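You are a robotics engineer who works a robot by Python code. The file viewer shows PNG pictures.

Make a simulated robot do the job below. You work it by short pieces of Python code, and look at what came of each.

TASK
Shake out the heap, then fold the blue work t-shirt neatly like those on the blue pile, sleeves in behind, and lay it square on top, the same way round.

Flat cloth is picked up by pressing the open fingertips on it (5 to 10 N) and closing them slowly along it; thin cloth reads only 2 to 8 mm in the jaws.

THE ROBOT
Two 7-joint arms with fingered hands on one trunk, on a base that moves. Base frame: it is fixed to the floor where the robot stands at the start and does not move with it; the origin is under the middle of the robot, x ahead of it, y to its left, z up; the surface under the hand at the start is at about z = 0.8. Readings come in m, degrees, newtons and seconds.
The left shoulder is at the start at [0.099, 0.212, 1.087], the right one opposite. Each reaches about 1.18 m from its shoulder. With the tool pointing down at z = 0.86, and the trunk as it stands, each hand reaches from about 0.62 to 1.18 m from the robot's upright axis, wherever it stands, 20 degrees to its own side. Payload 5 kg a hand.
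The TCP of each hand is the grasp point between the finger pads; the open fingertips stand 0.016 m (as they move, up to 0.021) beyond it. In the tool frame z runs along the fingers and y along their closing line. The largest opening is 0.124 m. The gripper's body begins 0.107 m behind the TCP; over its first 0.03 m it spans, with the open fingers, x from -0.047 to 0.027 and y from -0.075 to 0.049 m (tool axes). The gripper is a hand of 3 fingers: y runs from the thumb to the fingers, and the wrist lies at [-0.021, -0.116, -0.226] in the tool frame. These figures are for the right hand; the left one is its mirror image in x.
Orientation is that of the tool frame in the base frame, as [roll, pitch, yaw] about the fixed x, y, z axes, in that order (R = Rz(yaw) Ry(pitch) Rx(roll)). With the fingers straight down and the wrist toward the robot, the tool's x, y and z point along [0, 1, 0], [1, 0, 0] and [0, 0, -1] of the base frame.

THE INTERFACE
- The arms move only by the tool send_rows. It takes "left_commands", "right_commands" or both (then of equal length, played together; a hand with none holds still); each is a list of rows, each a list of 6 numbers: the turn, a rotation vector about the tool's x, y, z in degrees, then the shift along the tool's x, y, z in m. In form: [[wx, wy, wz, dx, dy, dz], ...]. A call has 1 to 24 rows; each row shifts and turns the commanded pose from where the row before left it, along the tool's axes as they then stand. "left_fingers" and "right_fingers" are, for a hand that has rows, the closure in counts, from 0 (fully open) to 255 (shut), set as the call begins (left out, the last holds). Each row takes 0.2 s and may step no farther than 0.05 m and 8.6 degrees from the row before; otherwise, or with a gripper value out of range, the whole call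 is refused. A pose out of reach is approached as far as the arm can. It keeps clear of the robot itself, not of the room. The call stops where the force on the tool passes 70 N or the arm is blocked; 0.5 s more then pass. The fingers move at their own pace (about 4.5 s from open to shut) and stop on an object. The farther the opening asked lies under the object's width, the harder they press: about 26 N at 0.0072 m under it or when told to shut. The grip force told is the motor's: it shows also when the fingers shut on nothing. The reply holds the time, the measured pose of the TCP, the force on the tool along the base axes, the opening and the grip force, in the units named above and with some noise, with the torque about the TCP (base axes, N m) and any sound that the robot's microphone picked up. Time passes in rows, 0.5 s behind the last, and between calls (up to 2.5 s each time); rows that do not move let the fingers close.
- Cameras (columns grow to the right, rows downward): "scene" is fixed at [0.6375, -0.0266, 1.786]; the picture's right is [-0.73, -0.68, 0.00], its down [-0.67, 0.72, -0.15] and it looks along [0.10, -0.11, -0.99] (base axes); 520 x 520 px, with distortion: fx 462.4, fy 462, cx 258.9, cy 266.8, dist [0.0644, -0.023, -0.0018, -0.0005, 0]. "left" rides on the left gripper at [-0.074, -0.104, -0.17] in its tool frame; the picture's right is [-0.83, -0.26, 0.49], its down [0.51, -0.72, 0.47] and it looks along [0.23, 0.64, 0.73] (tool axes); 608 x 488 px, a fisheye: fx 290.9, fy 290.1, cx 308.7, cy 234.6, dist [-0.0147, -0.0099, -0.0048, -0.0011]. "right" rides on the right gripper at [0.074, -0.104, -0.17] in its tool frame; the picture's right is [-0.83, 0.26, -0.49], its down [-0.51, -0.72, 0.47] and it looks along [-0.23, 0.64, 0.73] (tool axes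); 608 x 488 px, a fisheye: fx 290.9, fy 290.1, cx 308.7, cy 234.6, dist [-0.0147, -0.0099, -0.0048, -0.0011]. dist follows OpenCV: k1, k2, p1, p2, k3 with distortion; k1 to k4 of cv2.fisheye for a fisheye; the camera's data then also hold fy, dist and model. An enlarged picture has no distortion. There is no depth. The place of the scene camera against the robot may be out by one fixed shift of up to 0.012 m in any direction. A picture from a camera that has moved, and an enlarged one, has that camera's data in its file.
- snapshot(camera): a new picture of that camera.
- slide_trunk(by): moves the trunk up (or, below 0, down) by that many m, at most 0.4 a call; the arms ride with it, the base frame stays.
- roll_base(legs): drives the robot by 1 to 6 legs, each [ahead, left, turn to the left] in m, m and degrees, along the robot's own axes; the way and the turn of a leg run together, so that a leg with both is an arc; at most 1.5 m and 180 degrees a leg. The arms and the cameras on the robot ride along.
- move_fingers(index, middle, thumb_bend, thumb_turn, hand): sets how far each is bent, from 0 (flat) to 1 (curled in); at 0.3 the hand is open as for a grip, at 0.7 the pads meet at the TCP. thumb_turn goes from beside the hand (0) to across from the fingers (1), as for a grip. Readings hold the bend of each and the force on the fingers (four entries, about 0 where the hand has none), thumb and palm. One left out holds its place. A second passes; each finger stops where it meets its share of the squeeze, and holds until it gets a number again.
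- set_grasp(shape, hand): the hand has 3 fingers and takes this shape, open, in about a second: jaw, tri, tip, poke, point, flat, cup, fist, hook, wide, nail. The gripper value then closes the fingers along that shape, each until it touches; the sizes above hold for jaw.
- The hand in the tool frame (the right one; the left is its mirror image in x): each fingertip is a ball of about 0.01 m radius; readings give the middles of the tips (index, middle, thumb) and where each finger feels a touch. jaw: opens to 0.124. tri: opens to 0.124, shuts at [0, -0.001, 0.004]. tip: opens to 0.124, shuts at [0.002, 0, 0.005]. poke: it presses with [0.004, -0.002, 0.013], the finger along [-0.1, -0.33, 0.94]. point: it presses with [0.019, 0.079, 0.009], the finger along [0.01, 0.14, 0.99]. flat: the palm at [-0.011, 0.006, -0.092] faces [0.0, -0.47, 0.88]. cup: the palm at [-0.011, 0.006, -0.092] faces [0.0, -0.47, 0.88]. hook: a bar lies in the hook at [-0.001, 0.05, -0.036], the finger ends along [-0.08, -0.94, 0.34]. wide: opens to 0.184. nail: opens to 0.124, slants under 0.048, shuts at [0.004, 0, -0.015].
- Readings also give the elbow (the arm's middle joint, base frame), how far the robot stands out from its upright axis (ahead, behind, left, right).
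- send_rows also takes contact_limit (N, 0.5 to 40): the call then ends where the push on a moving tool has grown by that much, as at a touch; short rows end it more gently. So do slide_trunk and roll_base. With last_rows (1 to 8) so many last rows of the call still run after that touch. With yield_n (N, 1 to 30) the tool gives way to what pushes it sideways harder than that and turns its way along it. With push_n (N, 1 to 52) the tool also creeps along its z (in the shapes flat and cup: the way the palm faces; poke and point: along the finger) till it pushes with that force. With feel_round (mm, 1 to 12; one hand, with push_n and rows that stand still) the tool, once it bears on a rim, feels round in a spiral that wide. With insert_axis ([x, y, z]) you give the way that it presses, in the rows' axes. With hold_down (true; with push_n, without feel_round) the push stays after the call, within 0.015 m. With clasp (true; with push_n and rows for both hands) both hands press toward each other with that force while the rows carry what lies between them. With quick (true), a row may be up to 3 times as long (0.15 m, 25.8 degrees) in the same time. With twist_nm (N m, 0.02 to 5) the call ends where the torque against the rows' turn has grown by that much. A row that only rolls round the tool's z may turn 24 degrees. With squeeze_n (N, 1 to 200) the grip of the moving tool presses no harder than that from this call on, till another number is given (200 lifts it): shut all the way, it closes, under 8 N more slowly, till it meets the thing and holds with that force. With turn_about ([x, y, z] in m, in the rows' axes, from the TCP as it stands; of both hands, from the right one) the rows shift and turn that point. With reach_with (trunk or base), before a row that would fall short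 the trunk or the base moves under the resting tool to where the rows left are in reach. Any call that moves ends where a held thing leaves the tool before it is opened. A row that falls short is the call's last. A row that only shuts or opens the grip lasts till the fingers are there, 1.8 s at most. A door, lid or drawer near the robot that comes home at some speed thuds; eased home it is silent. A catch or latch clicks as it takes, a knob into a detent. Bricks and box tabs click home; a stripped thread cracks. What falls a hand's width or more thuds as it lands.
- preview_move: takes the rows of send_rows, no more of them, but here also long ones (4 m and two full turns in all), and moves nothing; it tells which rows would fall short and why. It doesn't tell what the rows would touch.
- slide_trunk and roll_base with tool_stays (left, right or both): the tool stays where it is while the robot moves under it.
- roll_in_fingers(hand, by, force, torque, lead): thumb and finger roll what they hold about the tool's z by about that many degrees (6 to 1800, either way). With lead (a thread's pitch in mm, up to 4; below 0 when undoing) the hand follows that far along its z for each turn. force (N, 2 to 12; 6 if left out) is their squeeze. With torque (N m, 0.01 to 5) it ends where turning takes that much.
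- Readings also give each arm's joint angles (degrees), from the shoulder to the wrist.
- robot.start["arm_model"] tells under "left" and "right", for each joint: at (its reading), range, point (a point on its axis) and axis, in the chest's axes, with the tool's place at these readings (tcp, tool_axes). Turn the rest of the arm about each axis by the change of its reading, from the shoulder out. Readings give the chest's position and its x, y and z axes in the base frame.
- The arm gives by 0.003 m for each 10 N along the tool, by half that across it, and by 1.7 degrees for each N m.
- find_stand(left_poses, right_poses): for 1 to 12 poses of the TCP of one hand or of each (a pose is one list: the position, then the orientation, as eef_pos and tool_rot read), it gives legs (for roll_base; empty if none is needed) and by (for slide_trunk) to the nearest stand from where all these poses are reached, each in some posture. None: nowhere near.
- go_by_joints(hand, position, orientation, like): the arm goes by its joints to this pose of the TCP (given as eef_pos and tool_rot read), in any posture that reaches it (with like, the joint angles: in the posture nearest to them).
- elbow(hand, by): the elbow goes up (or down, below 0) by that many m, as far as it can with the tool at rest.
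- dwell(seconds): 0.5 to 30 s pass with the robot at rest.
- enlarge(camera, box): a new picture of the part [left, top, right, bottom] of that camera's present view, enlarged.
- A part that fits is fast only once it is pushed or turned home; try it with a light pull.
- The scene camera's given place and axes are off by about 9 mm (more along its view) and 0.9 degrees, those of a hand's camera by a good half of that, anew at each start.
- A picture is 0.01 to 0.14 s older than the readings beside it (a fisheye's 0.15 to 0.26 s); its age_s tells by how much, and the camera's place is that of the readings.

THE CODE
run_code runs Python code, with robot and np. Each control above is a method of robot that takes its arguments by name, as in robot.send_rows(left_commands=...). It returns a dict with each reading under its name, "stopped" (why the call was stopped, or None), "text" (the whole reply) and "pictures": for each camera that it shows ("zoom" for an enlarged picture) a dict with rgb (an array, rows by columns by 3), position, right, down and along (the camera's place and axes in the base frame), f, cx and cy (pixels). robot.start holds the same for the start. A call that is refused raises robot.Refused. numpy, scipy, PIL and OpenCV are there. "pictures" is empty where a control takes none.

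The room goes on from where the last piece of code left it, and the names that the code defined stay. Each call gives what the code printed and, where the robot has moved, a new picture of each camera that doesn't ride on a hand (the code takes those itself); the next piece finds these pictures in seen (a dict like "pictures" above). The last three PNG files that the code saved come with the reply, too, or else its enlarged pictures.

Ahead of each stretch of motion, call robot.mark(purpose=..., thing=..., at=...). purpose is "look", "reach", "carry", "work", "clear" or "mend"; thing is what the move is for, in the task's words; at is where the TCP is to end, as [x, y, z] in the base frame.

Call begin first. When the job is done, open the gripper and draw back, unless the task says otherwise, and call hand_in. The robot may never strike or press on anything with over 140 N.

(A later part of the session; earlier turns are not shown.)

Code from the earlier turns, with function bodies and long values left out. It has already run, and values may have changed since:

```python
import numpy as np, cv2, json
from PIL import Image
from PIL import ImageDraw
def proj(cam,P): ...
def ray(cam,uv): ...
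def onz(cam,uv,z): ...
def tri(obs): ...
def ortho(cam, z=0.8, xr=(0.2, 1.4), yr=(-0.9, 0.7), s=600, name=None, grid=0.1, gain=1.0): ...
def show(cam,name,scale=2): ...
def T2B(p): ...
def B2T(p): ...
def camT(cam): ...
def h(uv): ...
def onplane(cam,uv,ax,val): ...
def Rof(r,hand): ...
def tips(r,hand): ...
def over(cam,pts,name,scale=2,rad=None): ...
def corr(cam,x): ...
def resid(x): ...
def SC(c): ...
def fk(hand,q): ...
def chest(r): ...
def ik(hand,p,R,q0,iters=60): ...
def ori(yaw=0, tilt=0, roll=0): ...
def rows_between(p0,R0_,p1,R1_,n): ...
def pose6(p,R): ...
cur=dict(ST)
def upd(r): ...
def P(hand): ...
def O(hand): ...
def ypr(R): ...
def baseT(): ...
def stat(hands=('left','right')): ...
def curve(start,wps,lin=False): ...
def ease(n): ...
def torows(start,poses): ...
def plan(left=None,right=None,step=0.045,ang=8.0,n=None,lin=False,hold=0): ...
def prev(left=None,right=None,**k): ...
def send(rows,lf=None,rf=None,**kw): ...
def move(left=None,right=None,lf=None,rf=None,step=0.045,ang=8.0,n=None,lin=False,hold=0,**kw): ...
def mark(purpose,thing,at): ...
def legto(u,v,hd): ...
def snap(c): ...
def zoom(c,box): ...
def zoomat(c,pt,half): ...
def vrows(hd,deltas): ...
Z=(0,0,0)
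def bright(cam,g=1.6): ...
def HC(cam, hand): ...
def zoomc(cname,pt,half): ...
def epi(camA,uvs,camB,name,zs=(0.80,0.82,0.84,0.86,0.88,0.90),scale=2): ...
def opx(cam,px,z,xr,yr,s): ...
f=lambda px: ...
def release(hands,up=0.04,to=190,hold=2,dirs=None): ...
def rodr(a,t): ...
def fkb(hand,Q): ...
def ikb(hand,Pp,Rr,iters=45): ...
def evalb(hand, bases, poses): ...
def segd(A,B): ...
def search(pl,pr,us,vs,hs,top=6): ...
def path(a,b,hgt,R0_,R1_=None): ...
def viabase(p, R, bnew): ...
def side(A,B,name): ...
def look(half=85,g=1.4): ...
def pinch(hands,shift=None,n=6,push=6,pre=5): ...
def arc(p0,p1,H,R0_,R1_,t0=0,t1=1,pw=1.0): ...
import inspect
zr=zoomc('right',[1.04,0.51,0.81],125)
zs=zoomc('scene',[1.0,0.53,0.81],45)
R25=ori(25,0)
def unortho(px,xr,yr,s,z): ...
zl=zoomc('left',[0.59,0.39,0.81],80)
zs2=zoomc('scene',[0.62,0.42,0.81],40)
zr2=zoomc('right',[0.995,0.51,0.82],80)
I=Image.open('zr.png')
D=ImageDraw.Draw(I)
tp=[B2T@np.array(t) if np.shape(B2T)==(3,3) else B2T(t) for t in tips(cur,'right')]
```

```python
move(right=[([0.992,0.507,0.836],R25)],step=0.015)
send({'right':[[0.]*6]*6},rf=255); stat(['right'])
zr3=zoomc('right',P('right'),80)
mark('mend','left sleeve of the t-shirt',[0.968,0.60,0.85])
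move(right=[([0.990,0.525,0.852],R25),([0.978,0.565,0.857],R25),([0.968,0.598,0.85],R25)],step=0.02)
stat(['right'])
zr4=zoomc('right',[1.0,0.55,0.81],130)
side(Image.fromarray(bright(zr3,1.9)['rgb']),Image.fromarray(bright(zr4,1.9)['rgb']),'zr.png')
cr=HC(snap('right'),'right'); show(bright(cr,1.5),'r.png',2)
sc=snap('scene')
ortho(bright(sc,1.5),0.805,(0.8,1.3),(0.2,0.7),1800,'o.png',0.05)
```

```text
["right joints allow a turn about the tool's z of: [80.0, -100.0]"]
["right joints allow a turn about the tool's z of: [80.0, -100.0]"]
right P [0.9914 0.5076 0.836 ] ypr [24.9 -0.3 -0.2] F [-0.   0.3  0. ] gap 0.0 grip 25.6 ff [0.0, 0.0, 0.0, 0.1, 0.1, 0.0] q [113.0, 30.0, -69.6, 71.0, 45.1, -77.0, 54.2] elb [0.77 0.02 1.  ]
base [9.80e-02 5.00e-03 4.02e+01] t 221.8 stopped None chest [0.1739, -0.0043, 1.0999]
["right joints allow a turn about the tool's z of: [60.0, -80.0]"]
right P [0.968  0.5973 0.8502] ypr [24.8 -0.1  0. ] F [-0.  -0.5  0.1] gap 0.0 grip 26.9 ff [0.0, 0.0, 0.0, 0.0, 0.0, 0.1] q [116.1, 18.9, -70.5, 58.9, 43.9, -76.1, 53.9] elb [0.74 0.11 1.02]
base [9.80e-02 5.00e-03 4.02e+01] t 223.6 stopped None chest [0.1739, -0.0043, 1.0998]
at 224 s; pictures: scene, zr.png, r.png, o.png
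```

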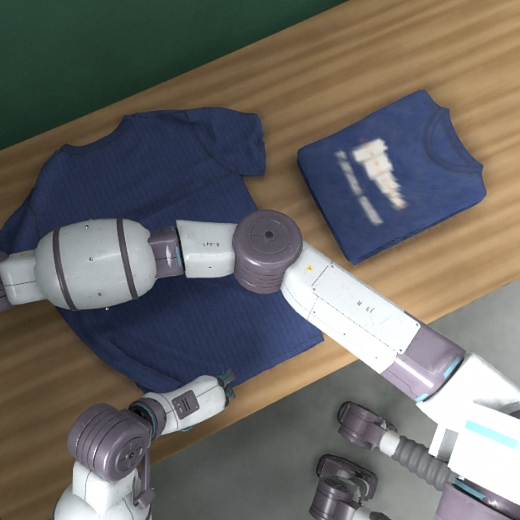

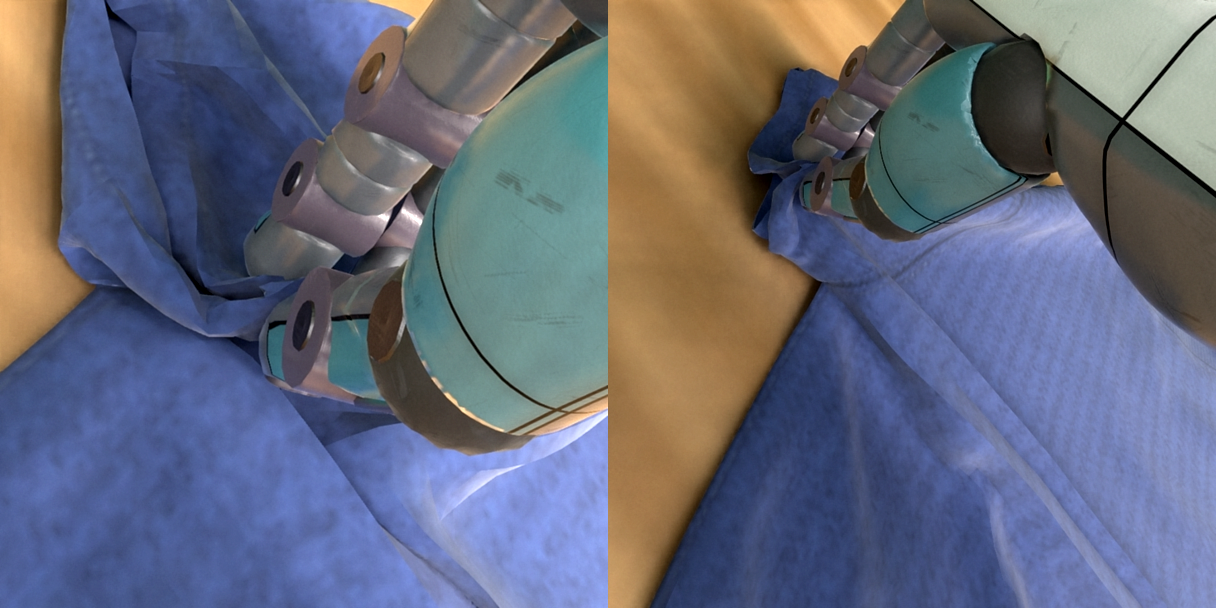

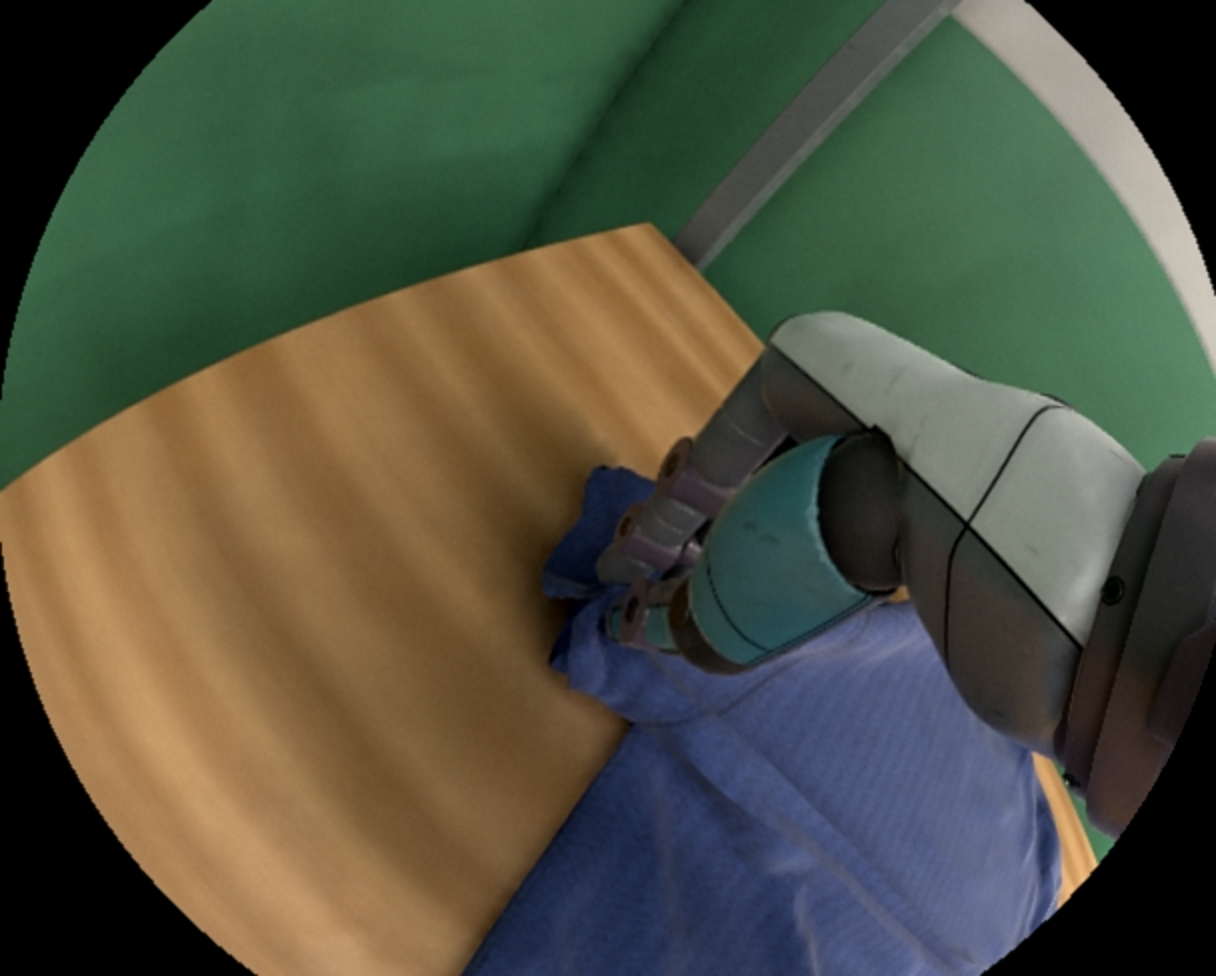

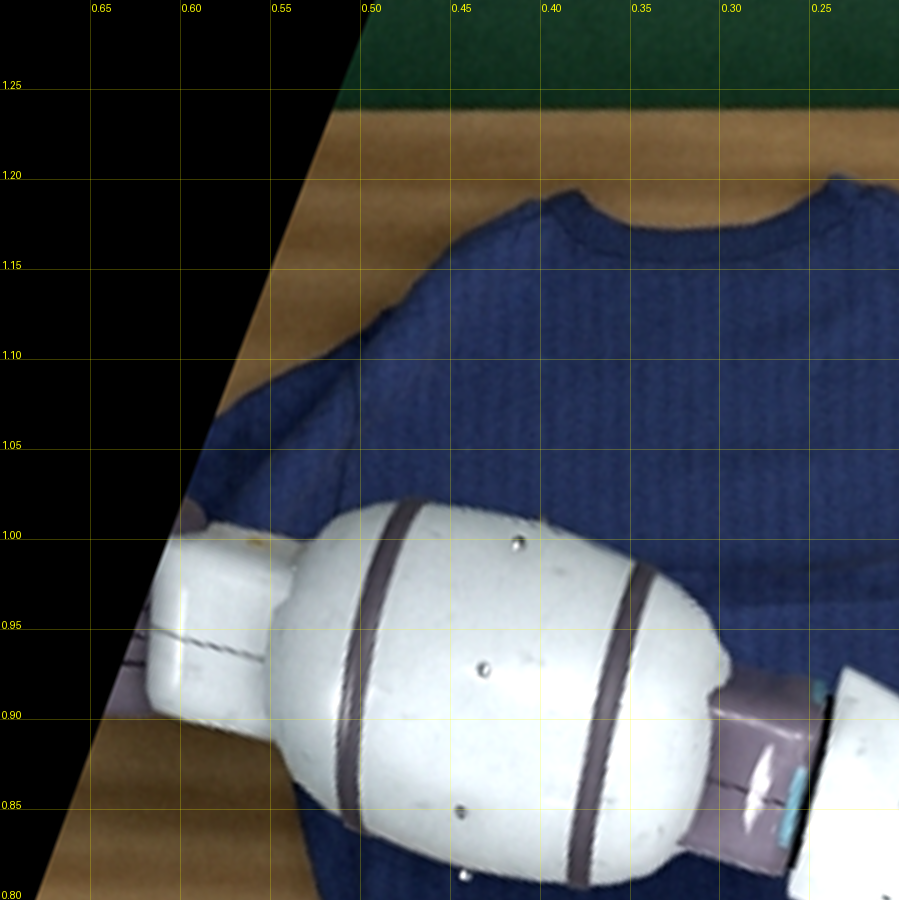

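```python
zr5=zoomc('right',[0.975,0.60,0.81],75); show(bright(zr5,2.2),'zr.png',2)
ortho(bright(cr,1.9),0.803,(0.85,1.2),(0.4,0.72),2600,'o.png',0.02)
ortho(bright(sc,1.3),0.805,(0.45,1.3),(-0.15,0.75),1100,'os.png',0.05)
```

```text
at 224 s; pictures: zr.png, o.png, os.png
```

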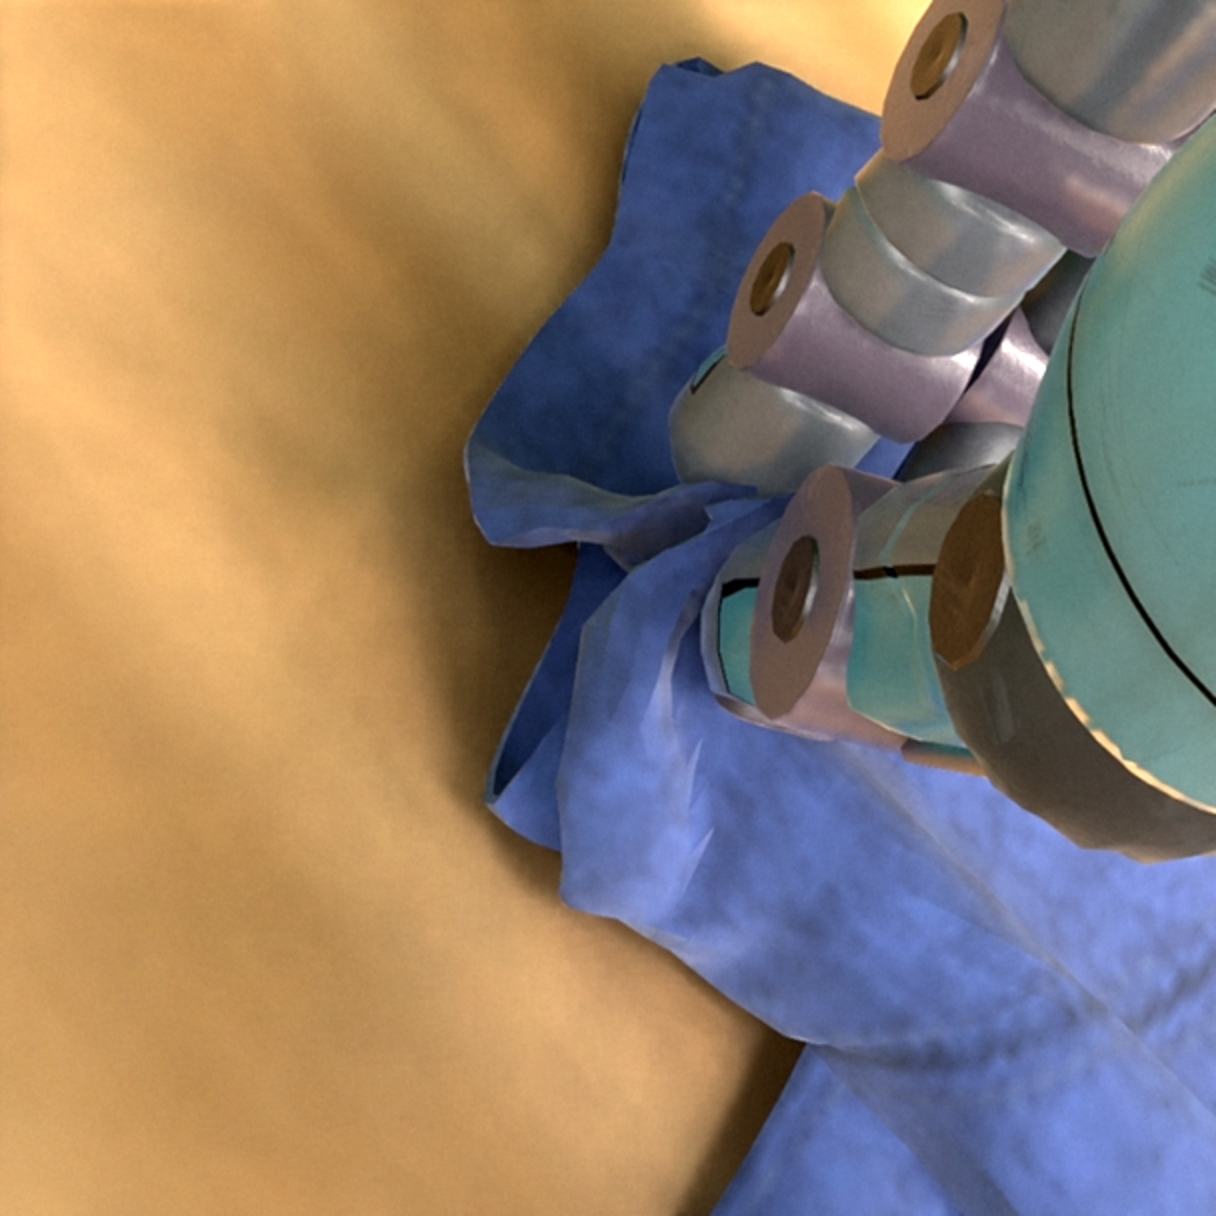

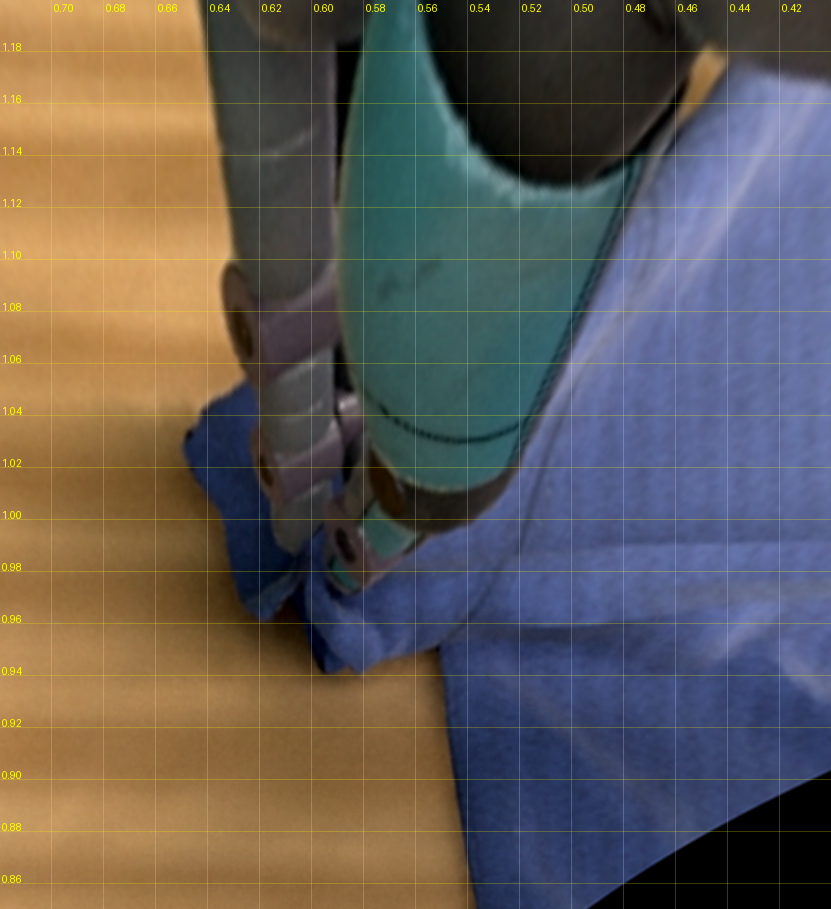

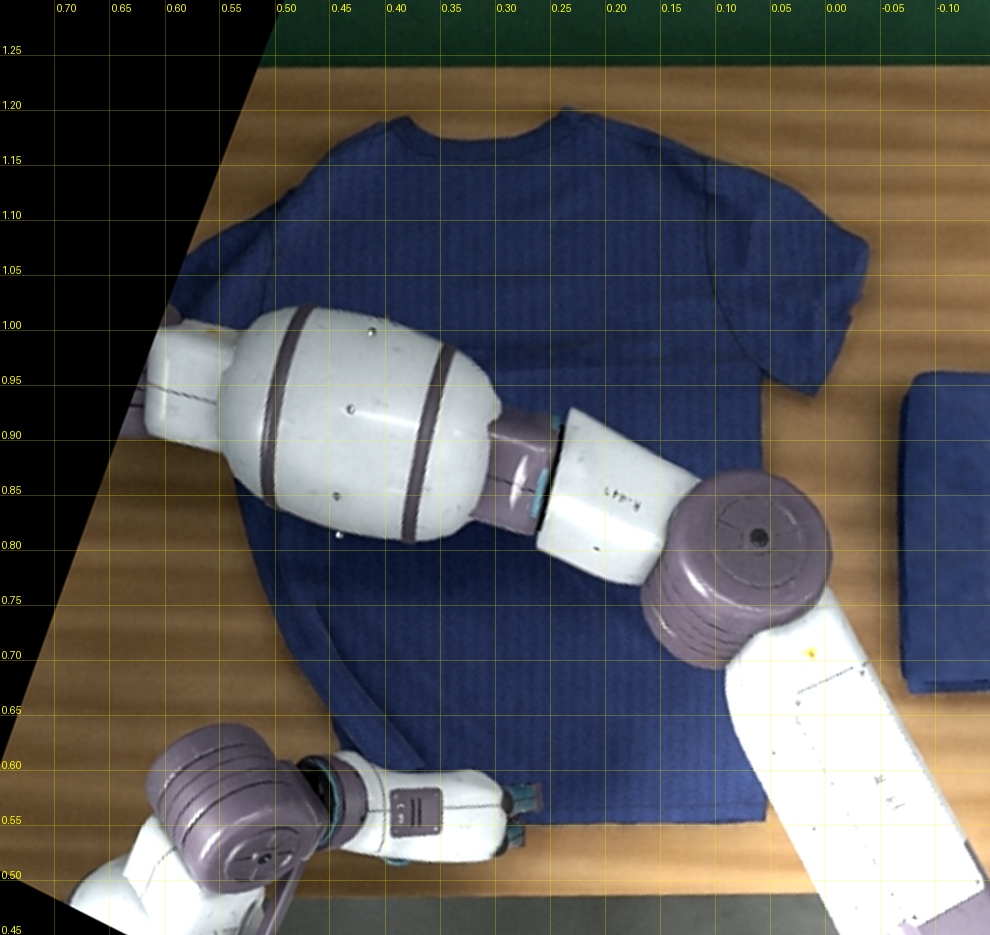

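```python
mark('mend','left sleeve of the t-shirt',[0.973,0.60,0.833])
move(right=[([0.973,0.600,0.833],R25)],step=0.02)
send({'right':vrows('right',[Z,Z,Z,[0,0,0.006],[0.003,0.002,0.014]])},rf=195)
mark('reach','left cuff and left hem corner of the t-shirt',[0.998,0.622,0.865])
move(right=[([0.985,0.610,0.872],ori(45,0)),([0.998,0.622,0.868],ori(82,0))],left=[([0.585,0.365,0.878],ori(-78,0)),([0.600,0.395,0.862],ori(-70,0))],lf=200)
stat(['left','right'])
zr6=zoomc('right',[0.99,0.61,0.81],85); zl2=zoomc('left',[0.60,0.395,0.815],75)
def dots(cam,hd,dz,name,g):
    show(bright(cam,g),name,2); I=Image.open(name); D=ImageDraw.Draw(I)
    tp=[B2T@np.array(t) for t in tips(cur,hd)]; print(hd,np.round(tp,3).tolist())
    for t in tp:
        for d in (0,dz):
            x,y=proj(cam,np.array(t)+[0,0,d])*2; D.ellipse([x-5,y-5,x+5,y+5],outline='red' if d else 'yellow',width=2)
    I.save(name)
dots(zr6,'right',-0.058,'zr.png',2.0); dots(zl2,'left',-0.045,'zl.png',1.3)
ortho(bright(zr6,2.0),0.805,(0.9,1.1),(0.52,0.72),4000,'o.png',0.02)
```

```text
["right joints allow a turn about the tool's z of: [50.0, -80.0]"]
["right joints allow a turn about the tool's z of: [50.0, -70.0]"]
["left joints allow a turn about the tool's z of: [140.0, -190.0]", "right joints allow a turn about the tool's z of: [100.0, 0.0]"]
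left P [0.5999 0.3947 0.8621] ypr [-70.5  -0.2  -0.1] F [ 0.  -0.1 -0.1] gap 0.0254 grip 0.1 ff [0.0, 0.0, 0.0, 0.1, 0.1, 0.1] q [98.8, 29.9, -54.4, 106.1, 97.0, -88.3, -40.7] elb [0.2  0.65 0.91]
right P [0.9977 0.6226 0.8688] ypr [82.1  0.2 -0.1] F [-0.  -0.2  0.2] gap 0.03 grip 0.0 ff [0.1, 0.0, 0.0, 0.0, 0.0, 0.0] q [119.5, 10.1, -56.6, 26.6, 77.1, -65.6, -32.4] elb [0.71 0.17 1.05]
base [9.80e-02 5.00e-03 4.02e+01] t 230.0 stopped None chest [0.1739, -0.0043, 1.0993]
Traceback (most recent call last):
  File "code86", line 15, in <module>
    dots(zr6,'right',-0.058,'zr.png',2.0); dots(zl2,'left',-0.045,'zl.png',1.3)
    ~~~~^^^^^^^^^^^^^^^^^^^^^^^^^^^^^^^^^
  File "code86", line 10, in dots
    tp=[B2T@np.array(t) for t in tips(cur,hd)]; print(hd,np.round(tp,3).tolist())
        ~~~^~~~~~~~~~~~
ValueError: matmul: Input operand 0 does not have enough dimensions (has 0, gufunc core with signature (n?,k),(k,m?)->(n?,m?) requires 1)
at 230 s; pictures: scene, zr.png
```

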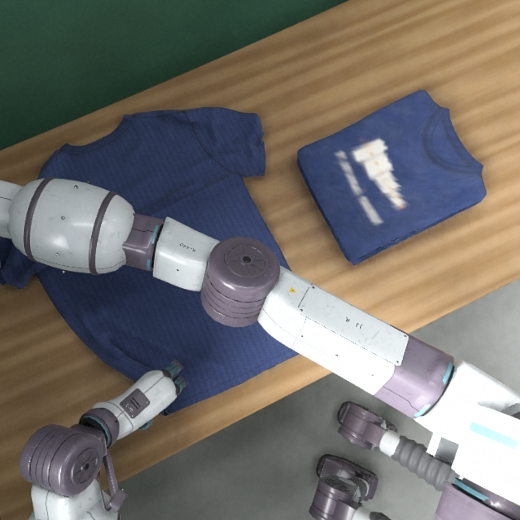

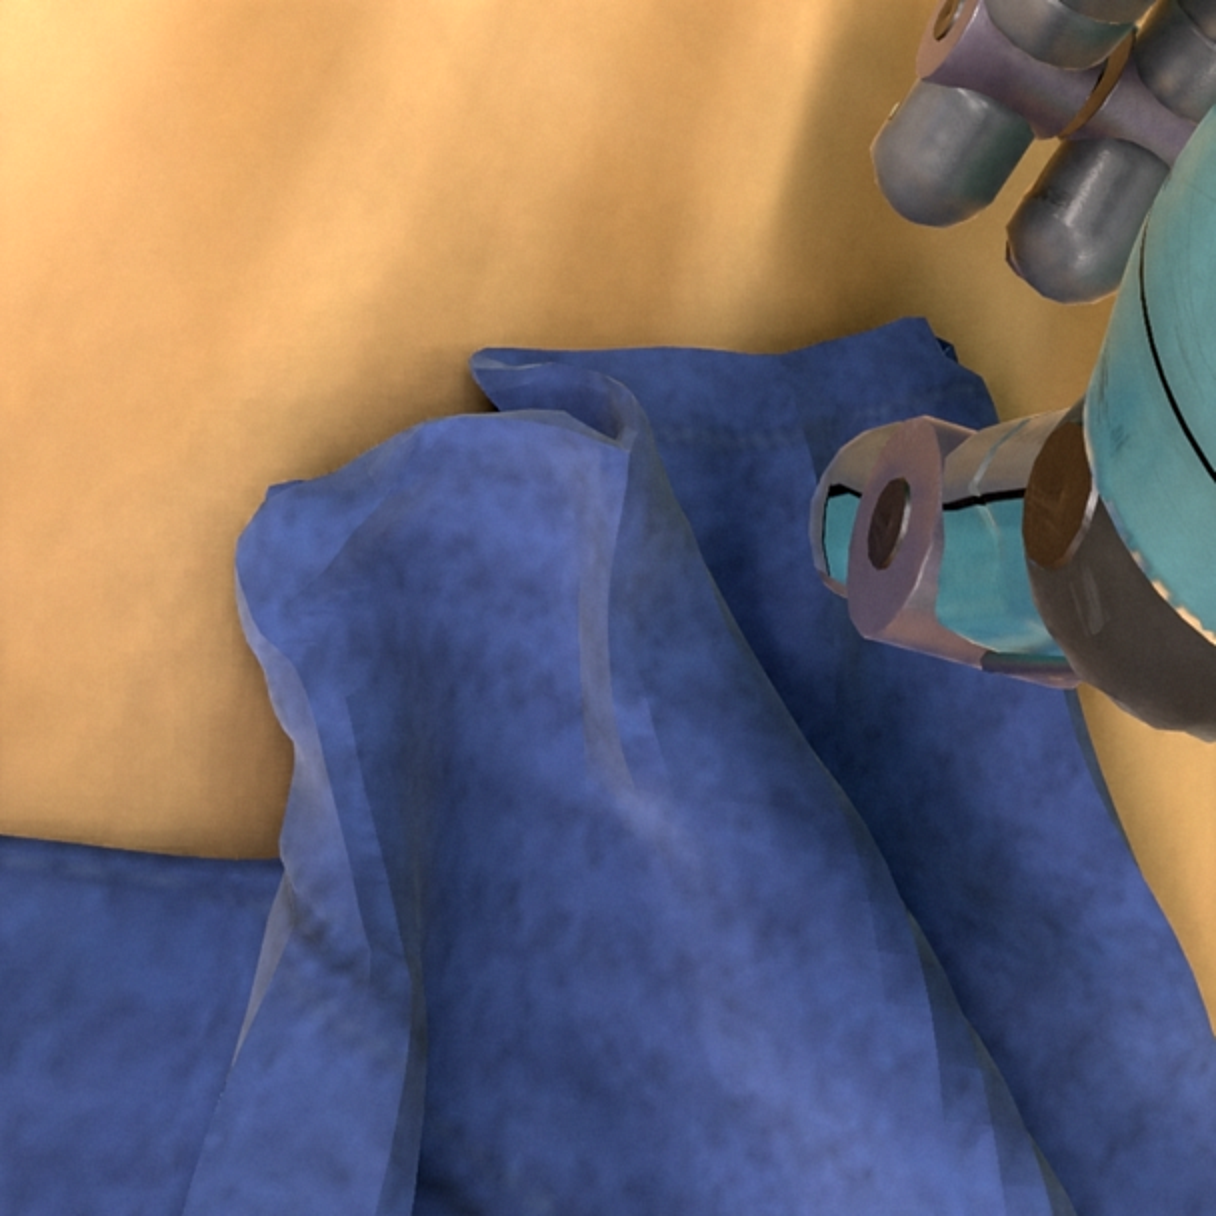

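```python
def dots(cam,hd,dz,name,g):
    show(bright(cam,g),name,2); I=Image.open(name); D=ImageDraw.Draw(I)
    tp=[B2T(t) for t in tips(cur,hd)]; print(hd,np.round(tp,3).tolist())
    for t in tp:
        for d in (0,dz):
            x,y=proj(cam,np.array(t)+[0,0,d])*2; D.ellipse([x-5,y-5,x+5,y+5],outline='red' if d else 'yellow',width=2)
    I.save(name)
dots(zl2,'left',-0.045,'zl.png',1.3)
ortho(bright(zr6,2.0),0.805,(0.9,1.1),(0.52,0.72),4000,'o.png',0.02)
ortho(bright(zl2,1.3),0.812,(0.52,0.72),(0.30,0.50),4000,'ol.png',0.02)
print([B2T(t).round(3) for t in tips(cur,'right')])
```

```text
left [[0.599, 0.37, 0.857], [0.623, 0.378, 0.857], [0.592, 0.418, 0.859]]
[array([0.993, 0.647, 0.865]), array([1.016, 0.645, 0.864]), array([0.994, 0.596, 0.866])]
at 230 s; pictures: zl.png, o.png, ol.png
```

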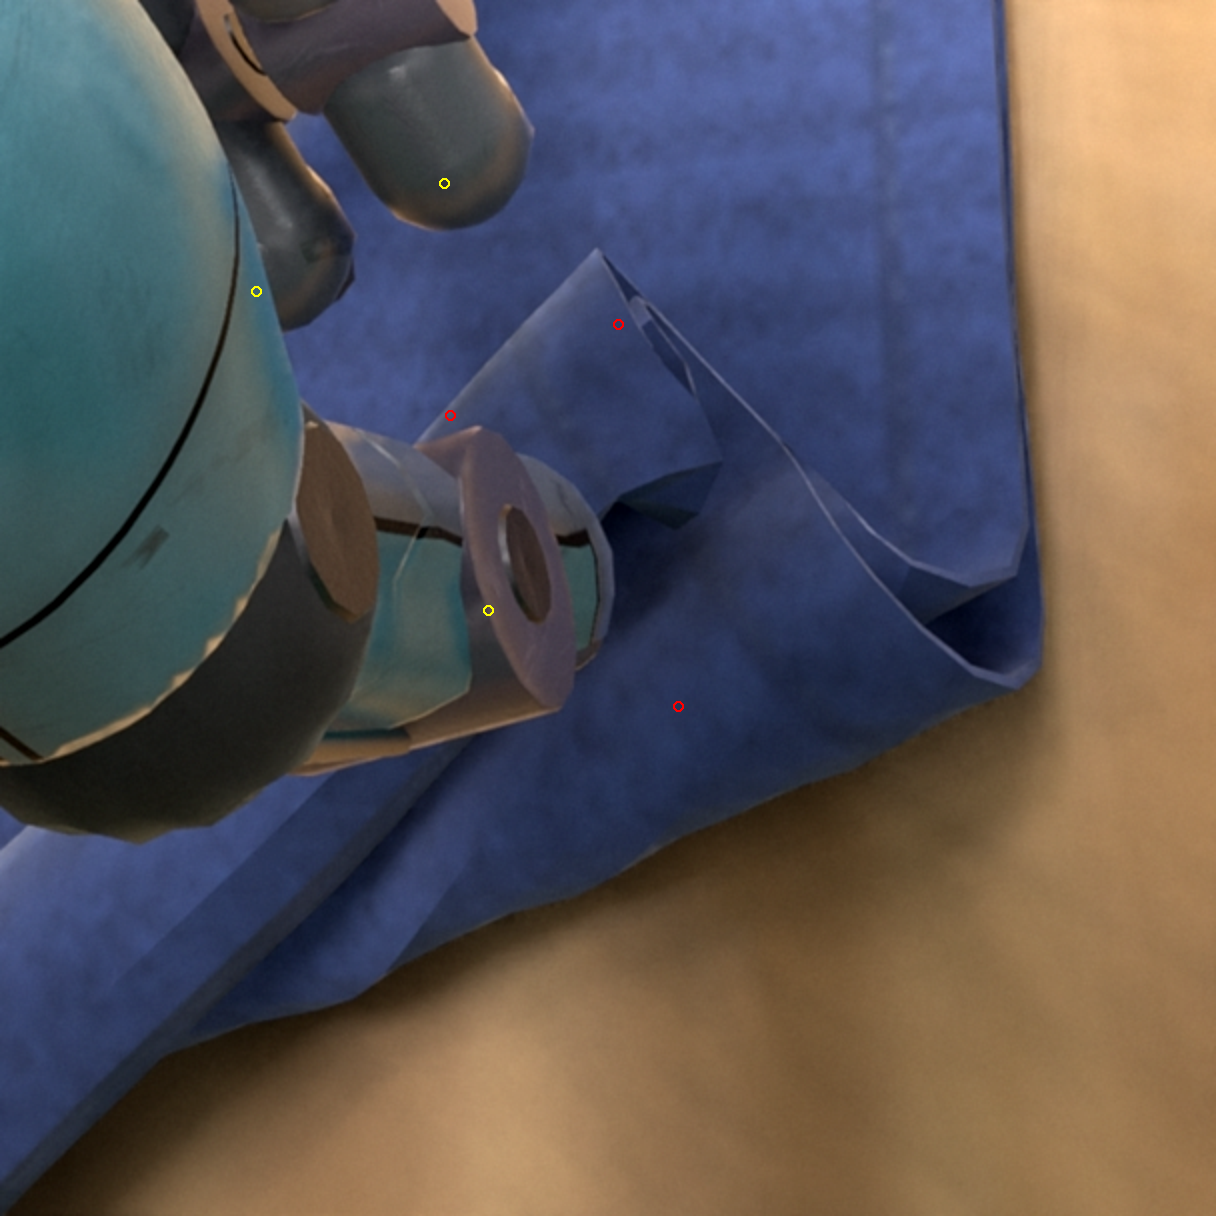

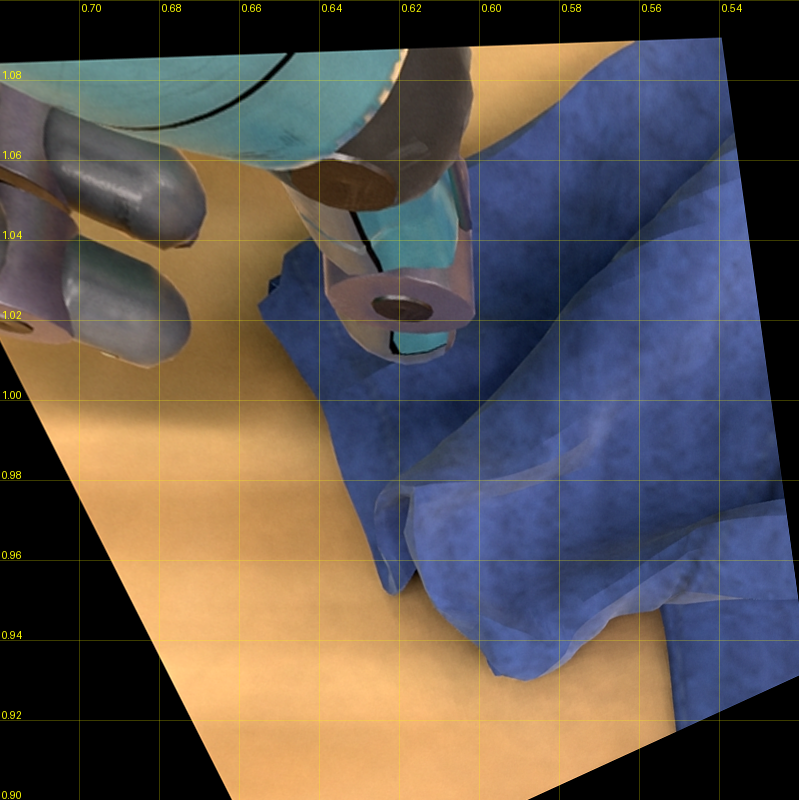

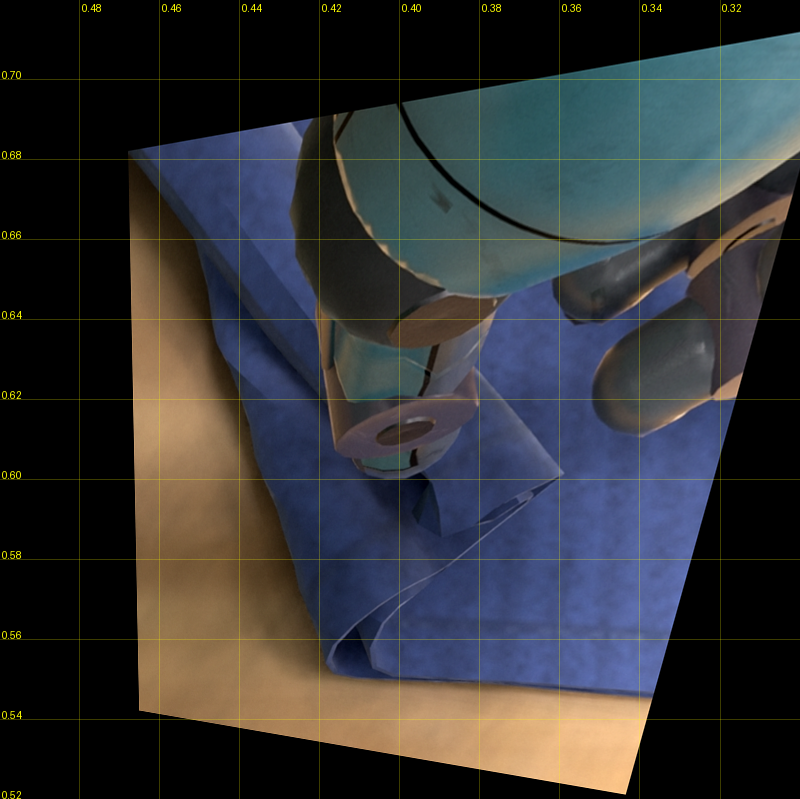

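```python
mark('reach','left cuff and left hem corner of the t-shirt',[0.998,0.630,0.824])
move(right=[([0.999,0.631,0.845],ori(81,0)),([0.999,0.631,0.828],ori(81,0))],left=[([0.597,0.399,0.845],ori(-70,0)),([0.597,0.399,0.828],ori(-70,0))],step=0.015)
stat(['left','right'])
send({'left':[[0.]*6]*4},lf=255)
pinch(['right'],shift={'right':[-0.002,-0.011,0]},n=5,pre=4)
mark('work','left side of the t-shirt',[0.995,0.60,0.86])
pl=P('left'); pr=P('right')
move(right=[(pr+[0,-0.012,0.03],None)],left=[(pl+[-0.002,-0.006,0.016],None)],step=0.012)
stat(['left','right'])
look(85,1.6)
```

```text
["left joints allow a turn about the tool's z of: [140.0, -140.0]", "right joints allow a turn about the tool's z of: [90.0, 0.0]"]
left P [0.598  0.3994 0.8289] ypr [-69.8   0.1   0.3] F [0.3 0.2 0.4] gap 0.0254 grip 0.1 ff [0.1, 0.0, 0.1, 0.0, 0.1, 0.0] q [95.9, 31.0, -54.9, 106.4, 94.9, -86.3, -42.5] elb [0.18 0.64 0.89]
right P [0.9995 0.6297 0.8273] ypr [81.3 -0.1 -0.3] F [-0.3 -0.   0.4] gap 0.03 grip 0.0 ff [0.0, 0.0, 0.0, 0.1, 0.1, 0.0] q [118.4, 7.2, -55.8, 20.6, 76.4, -62.6, -35.5] elb [0.7  0.19 1.04]
base [9.80e-02 5.00e-03 4.02e+01] t 231.9 stopped None chest [0.1738, -0.0044, 1.0993]
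["left joints allow a turn about the tool's z of: [140.0, -140.0]"]
["right joints allow a turn about the tool's z of: [90.0, 0.0]"]
right P [0.9987 0.6307 0.8257] ypr [81.3 -0.  -0.4] F [-0.3 -0.4  4.6] gap 0.03 grip 0.2 ff [0.0, 0.0, 0.0, 0.1, 0.1, 0.0] q [118.1, 7.3, -55.8, 21.1, 76.2, -62.3, -35.3] elb [0.7  0.19 1.04]
base [9.80e-02 5.00e-03 4.02e+01] t 235.9 stopped None chest [0.1734, -0.0047, 1.0994]
["right joints allow a turn about the tool's z of: [90.0, 0.0]"]
right P [0.9964 0.6201 0.8251] ypr [81.4 -0.1 -0.4] F [-0.2  1.5  5.3] gap 0.0 grip 25.7 ff [0.0, 0.0, 0.0, 0.1, 0.1, 0.0] q [116.2, 10.7, -56.2, 28.4, 75.2, -63.3, -31.6] elb [0.71 0.17 1.03]
base [9.80e-02 5.00e-03 4.02e+01] t 239.1 stopped None chest [0.1734, -0.0047, 1.0994]
["left joints allow a turn about the tool's z of: [150.0, -190.0]", "right joints allow a turn about the tool's z of: [100.0, -10.0]"]
left P [0.5959 0.3926 0.8451] ypr [-69.8   0.1   0.3] F [ 0.2 -0.5  0.2] gap 0.0 grip 26.3 ff [0.0, 0.0, 0.0, 0.1, 0.0, 0.0] q [96.8, 30.7, -54.4, 107.3, 95.5, -86.9, -40.8] elb [0.19 0.64 0.9 ]
right P [0.9971 0.6076 0.8509] ypr [81.3 -0.1 -0.3] F [-0.3 -0.   0. ] gap 0.0 grip 27.0 ff [0.1, 0.0, 0.0, 0.0, 0.0, 0.0] q [116.4, 13.4, -55.8, 33.8, 74.6, -65.7, -28.6] elb [0.72 0.15 1.03]
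base [9.80e-02 5.00e-03 4.02e+01] t 240.3 stopped None chest [0.1738, -0.0047, 1.0994]
at 241 s; pictures: scene, hands.png
```

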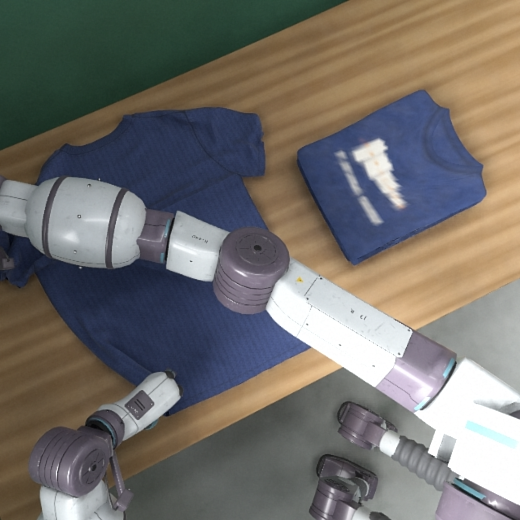

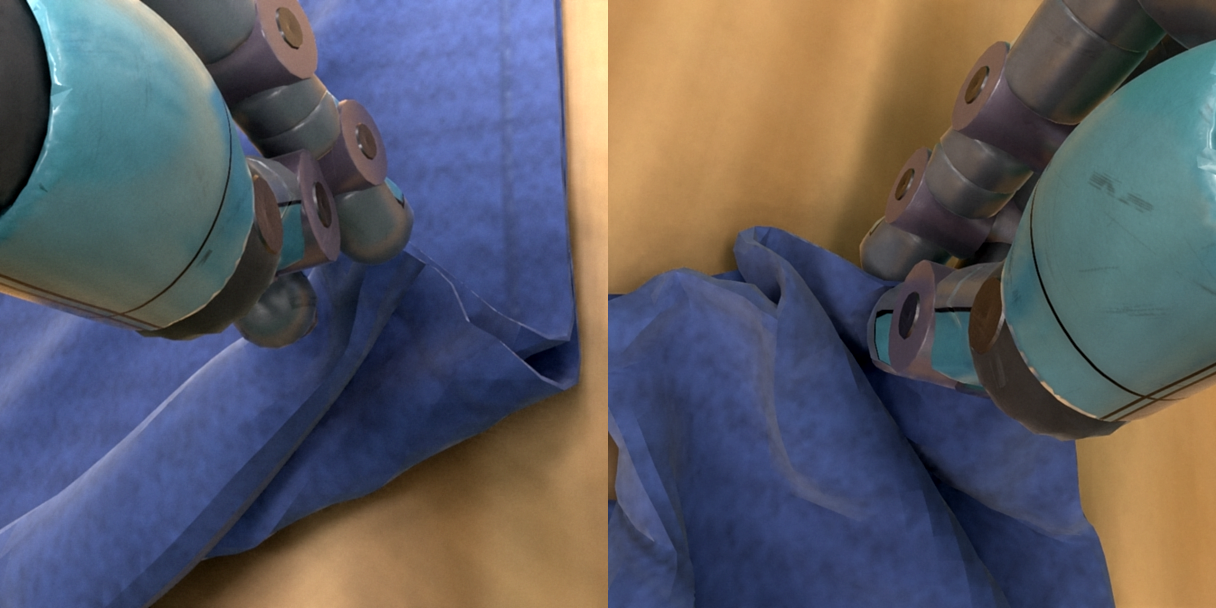

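```python
zl3=zoomc('left',P('left')+[0,0,-0.015],55); show(bright(zl3,1.7),'zl.png',2)
zr7=zoomc('right',P('right')+[0,0,-0.015],70); show(bright(zr7,2.0),'zr.png',2)
print([B2T(t).round(3) for t in tips(cur,'left')],[B2T(t).round(3) for t in tips(cur,'right')])
print(cur['text'])
```

```text
[array([0.584, 0.388, 0.842]), array([0.607, 0.405, 0.846]), array([0.6  , 0.382, 0.847])] [array([0.991, 0.613, 0.846]), array([1.012, 0.608, 0.847]), array([0.996, 0.597, 0.847])]
clock: 0.0
left_eef_pos: [0.8287, 0.2286, 1.0543]
left_tool_rot: [-179.8, 0.0, 90.0]
left_contact_force: [0.0, 0.0, 0.0]
left_torque: [0.0, 0.0, 0.0]
left_finger_gap: 0.1237
left_gripper_force: 0.1
left_shape: jaw
left_bend: [0.3, 0.3, 0.3, 0.97]
left_finger forces: [0.0, 0.0, 0.0, 0.0, 0.0, 0.0]
left_fingertips: [[-0.0091, 0.071, 0.0047], [0.0162, 0.0709, 0.0047], [0.0009, -0.0719, 0.0025]]
left_joint angles: [115.6, 44.0, -50.5, 100.2, 58.7, -97.4, 42.5]
left_elbow: [0.46, 0.5241, 1.0421]
right_eef_pos: [0.5869, -0.4266, 1.1127]
right_tool_rot: [179.7, 0.0, 90.0]
right_contact_force: [0.0, 0.0, 0.0]
right_torque: [0.0, 0.0, 0.0]
right_finger_gap: 0.1237
right_gripper_force: 0.1
right_shape: jaw
right_bend: [0.3, 0.3, 0.3, 0.97]
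right_finger forces: [0.0, 0.0, 0.1, 0.1, 0.0, 0.0]
right_fingertips: [[0.0089, 0.0711, 0.0037], [-0.0164, 0.0728, 0.0053], [0.0006, -0.0717, 0.0018]]
right_joint angles: [44.8, 102.1, 18.9, 122.6, 93.5, -75.7, 37.0]
right_elbow: [0.1159, -0.6771, 1.202]
trunk travel left (down, up): [-0.275, 0.288]
robot x, y, heading: [0.0006, 0.0018, 0.0]
stands out: [0.92, 0.3, 0.62, 0.77]
chest position: [0.0829, 0.0, 1.0984]
chest axes: [[0.8075, 0.0, -0.5899], [-0.0001, 1.0, 0.0], [0.5899, 0.0, 0.8075]]
at 241 s; pictures: zl.png, zr.png
```

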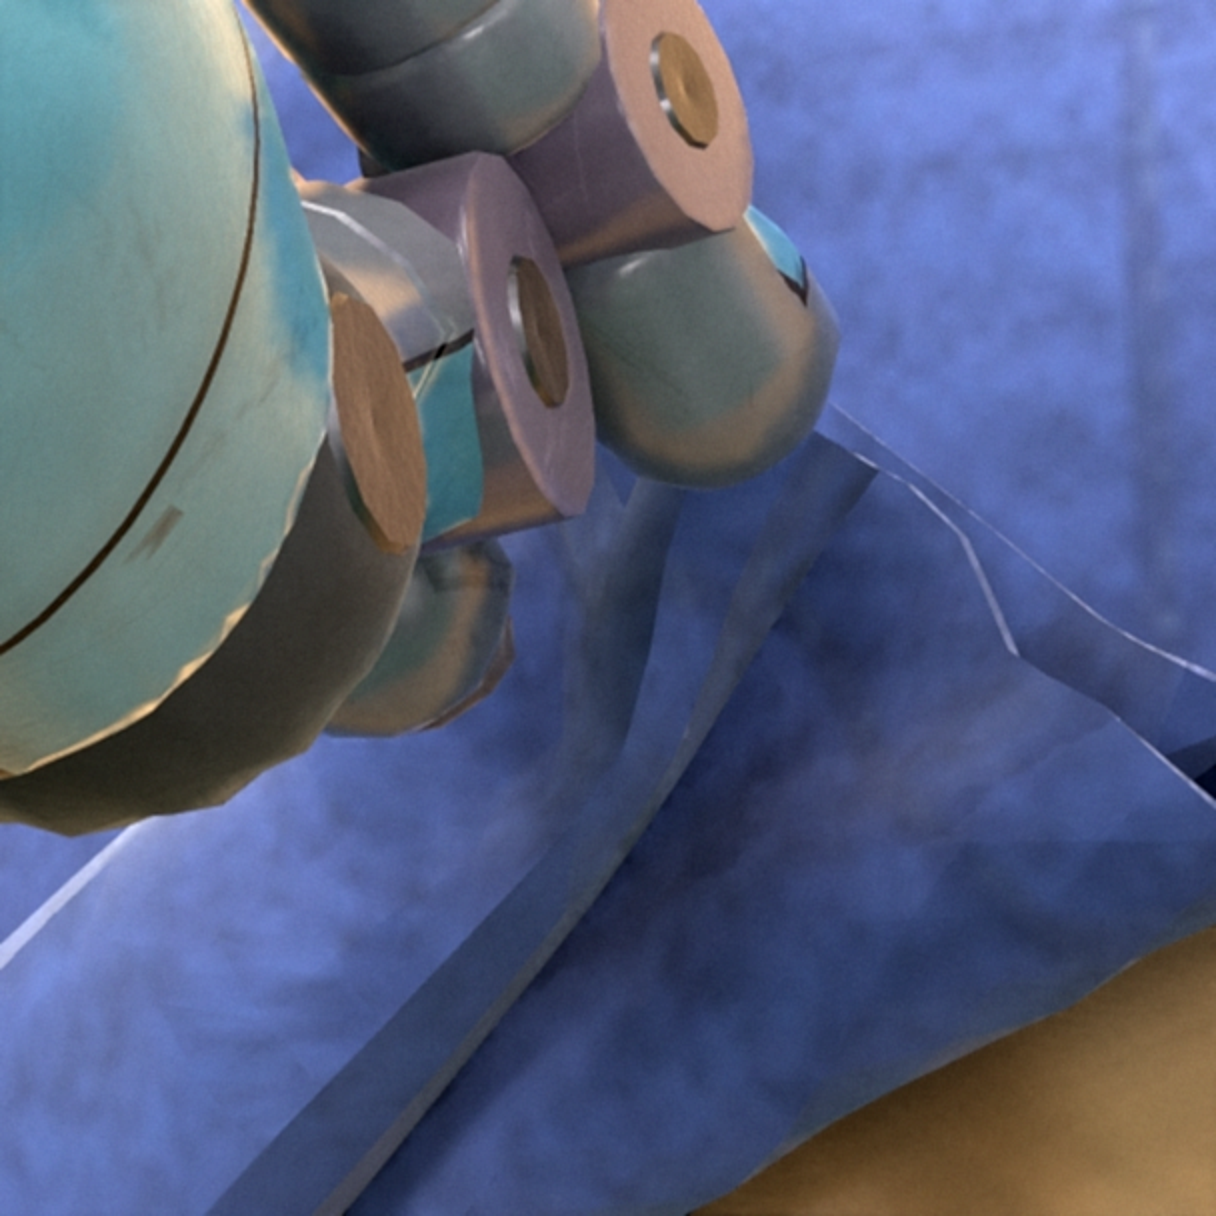

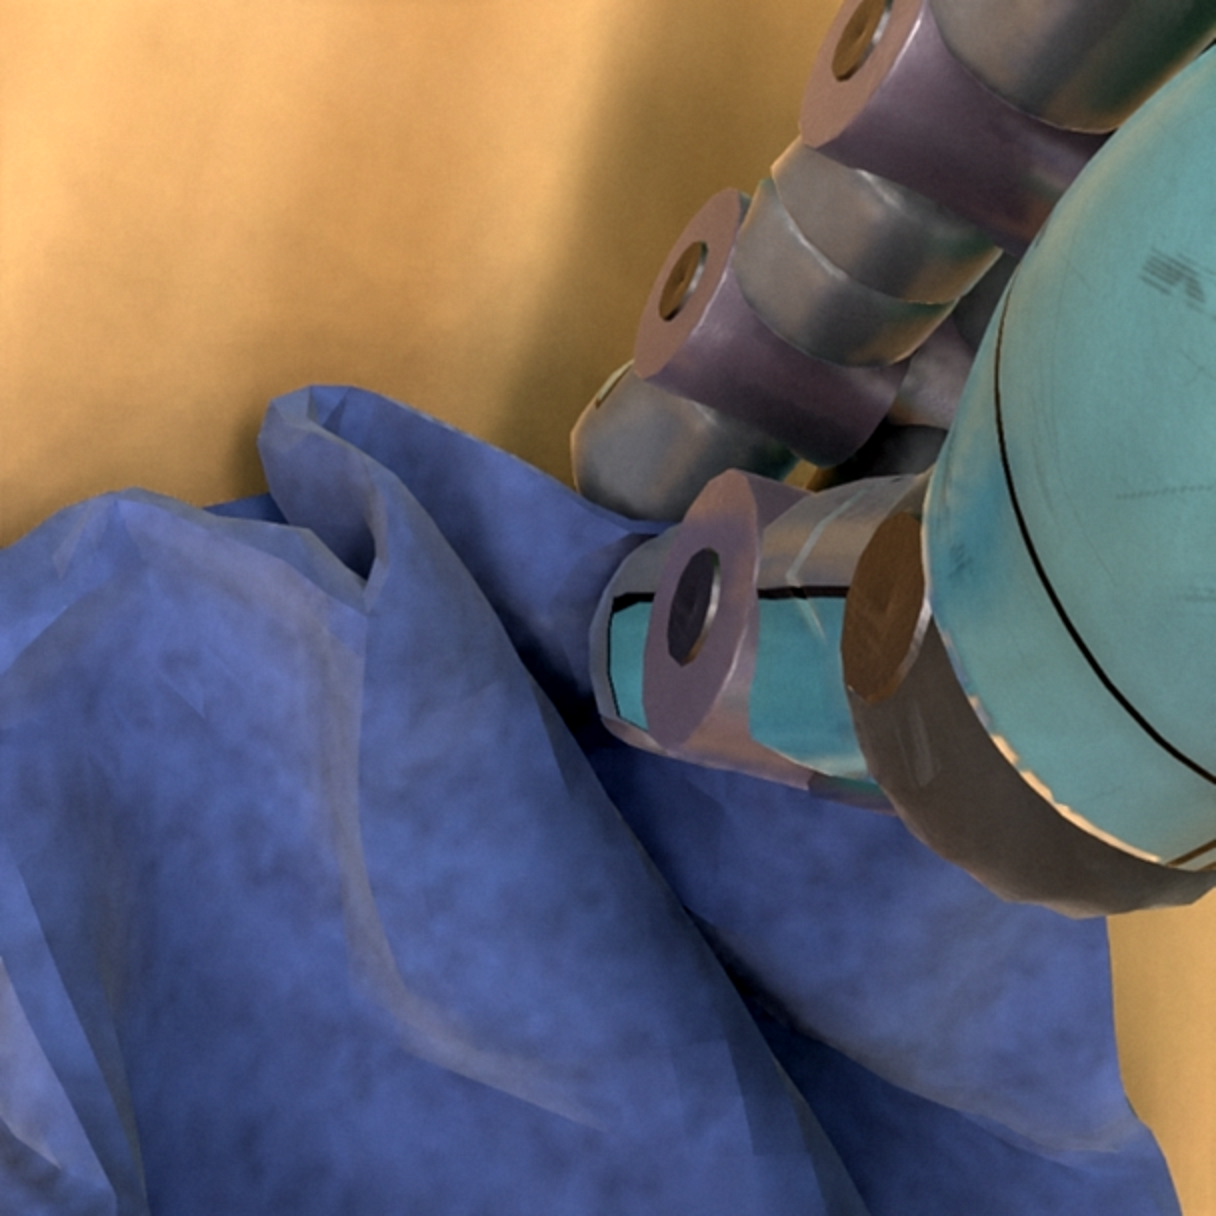

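```python
pr=P('right'); pl=P('left')
prE=np.array([1.022,0.268,0.845]); plE=np.array([0.570,0.335,0.835])
fR=lambda t0,t1: arc([0.997,0.622,0.826],prE,0.145,ori(81,0),ori(76,32),t0,t1)
print([fR(0,1)(s)[0].round(3) for s in (0.06,0.1,0.2,0.3,0.4,0.5,0.6,0.7,0.8,0.9,1)])
wr=[fR(0,1)(s) for s in (0.14,0.22,0.30,0.38,0.46,0.52)]
wl=[([0.585,0.393,0.865],ori(-74,3)),([0.574,0.392,0.885],ori(-80,8))]
prev(right=wr+[fR(0,1)(s) for s in (0.6,0.7,0.8,0.9,1.0)],left=wl+[([0.571,0.36,0.872],ori(-84,0)),(plE,ori(-86,0))])
```

```text
[array([0.998, 0.613, 0.854]), array([0.998, 0.604, 0.872]), array([1.   , 0.575, 0.914]), array([1.003, 0.537, 0.948]), array([1.006, 0.493, 0.971]), array([1.01 , 0.445, 0.98 ]), array([1.013, 0.397, 0.976]), array([1.016, 0.353, 0.958]), array([1.019, 0.315, 0.928]), array([1.021, 0.286, 0.889]), array([1.022, 0.268, 0.845])]
12 rows; every row is in reach
left fingertips at the last pose, as now bent (base frame): [[0.64, 0.11, 0.83], [0.669, 0.112, 0.839], [0.652, 0.101, 0.84]]
right fingertips at the last pose, as now bent (base frame): [[1.047, -0.107, 0.843], [1.065, -0.121, 0.843], [1.046, -0.123, 0.836]]
at 241 s; pictures: scene
```

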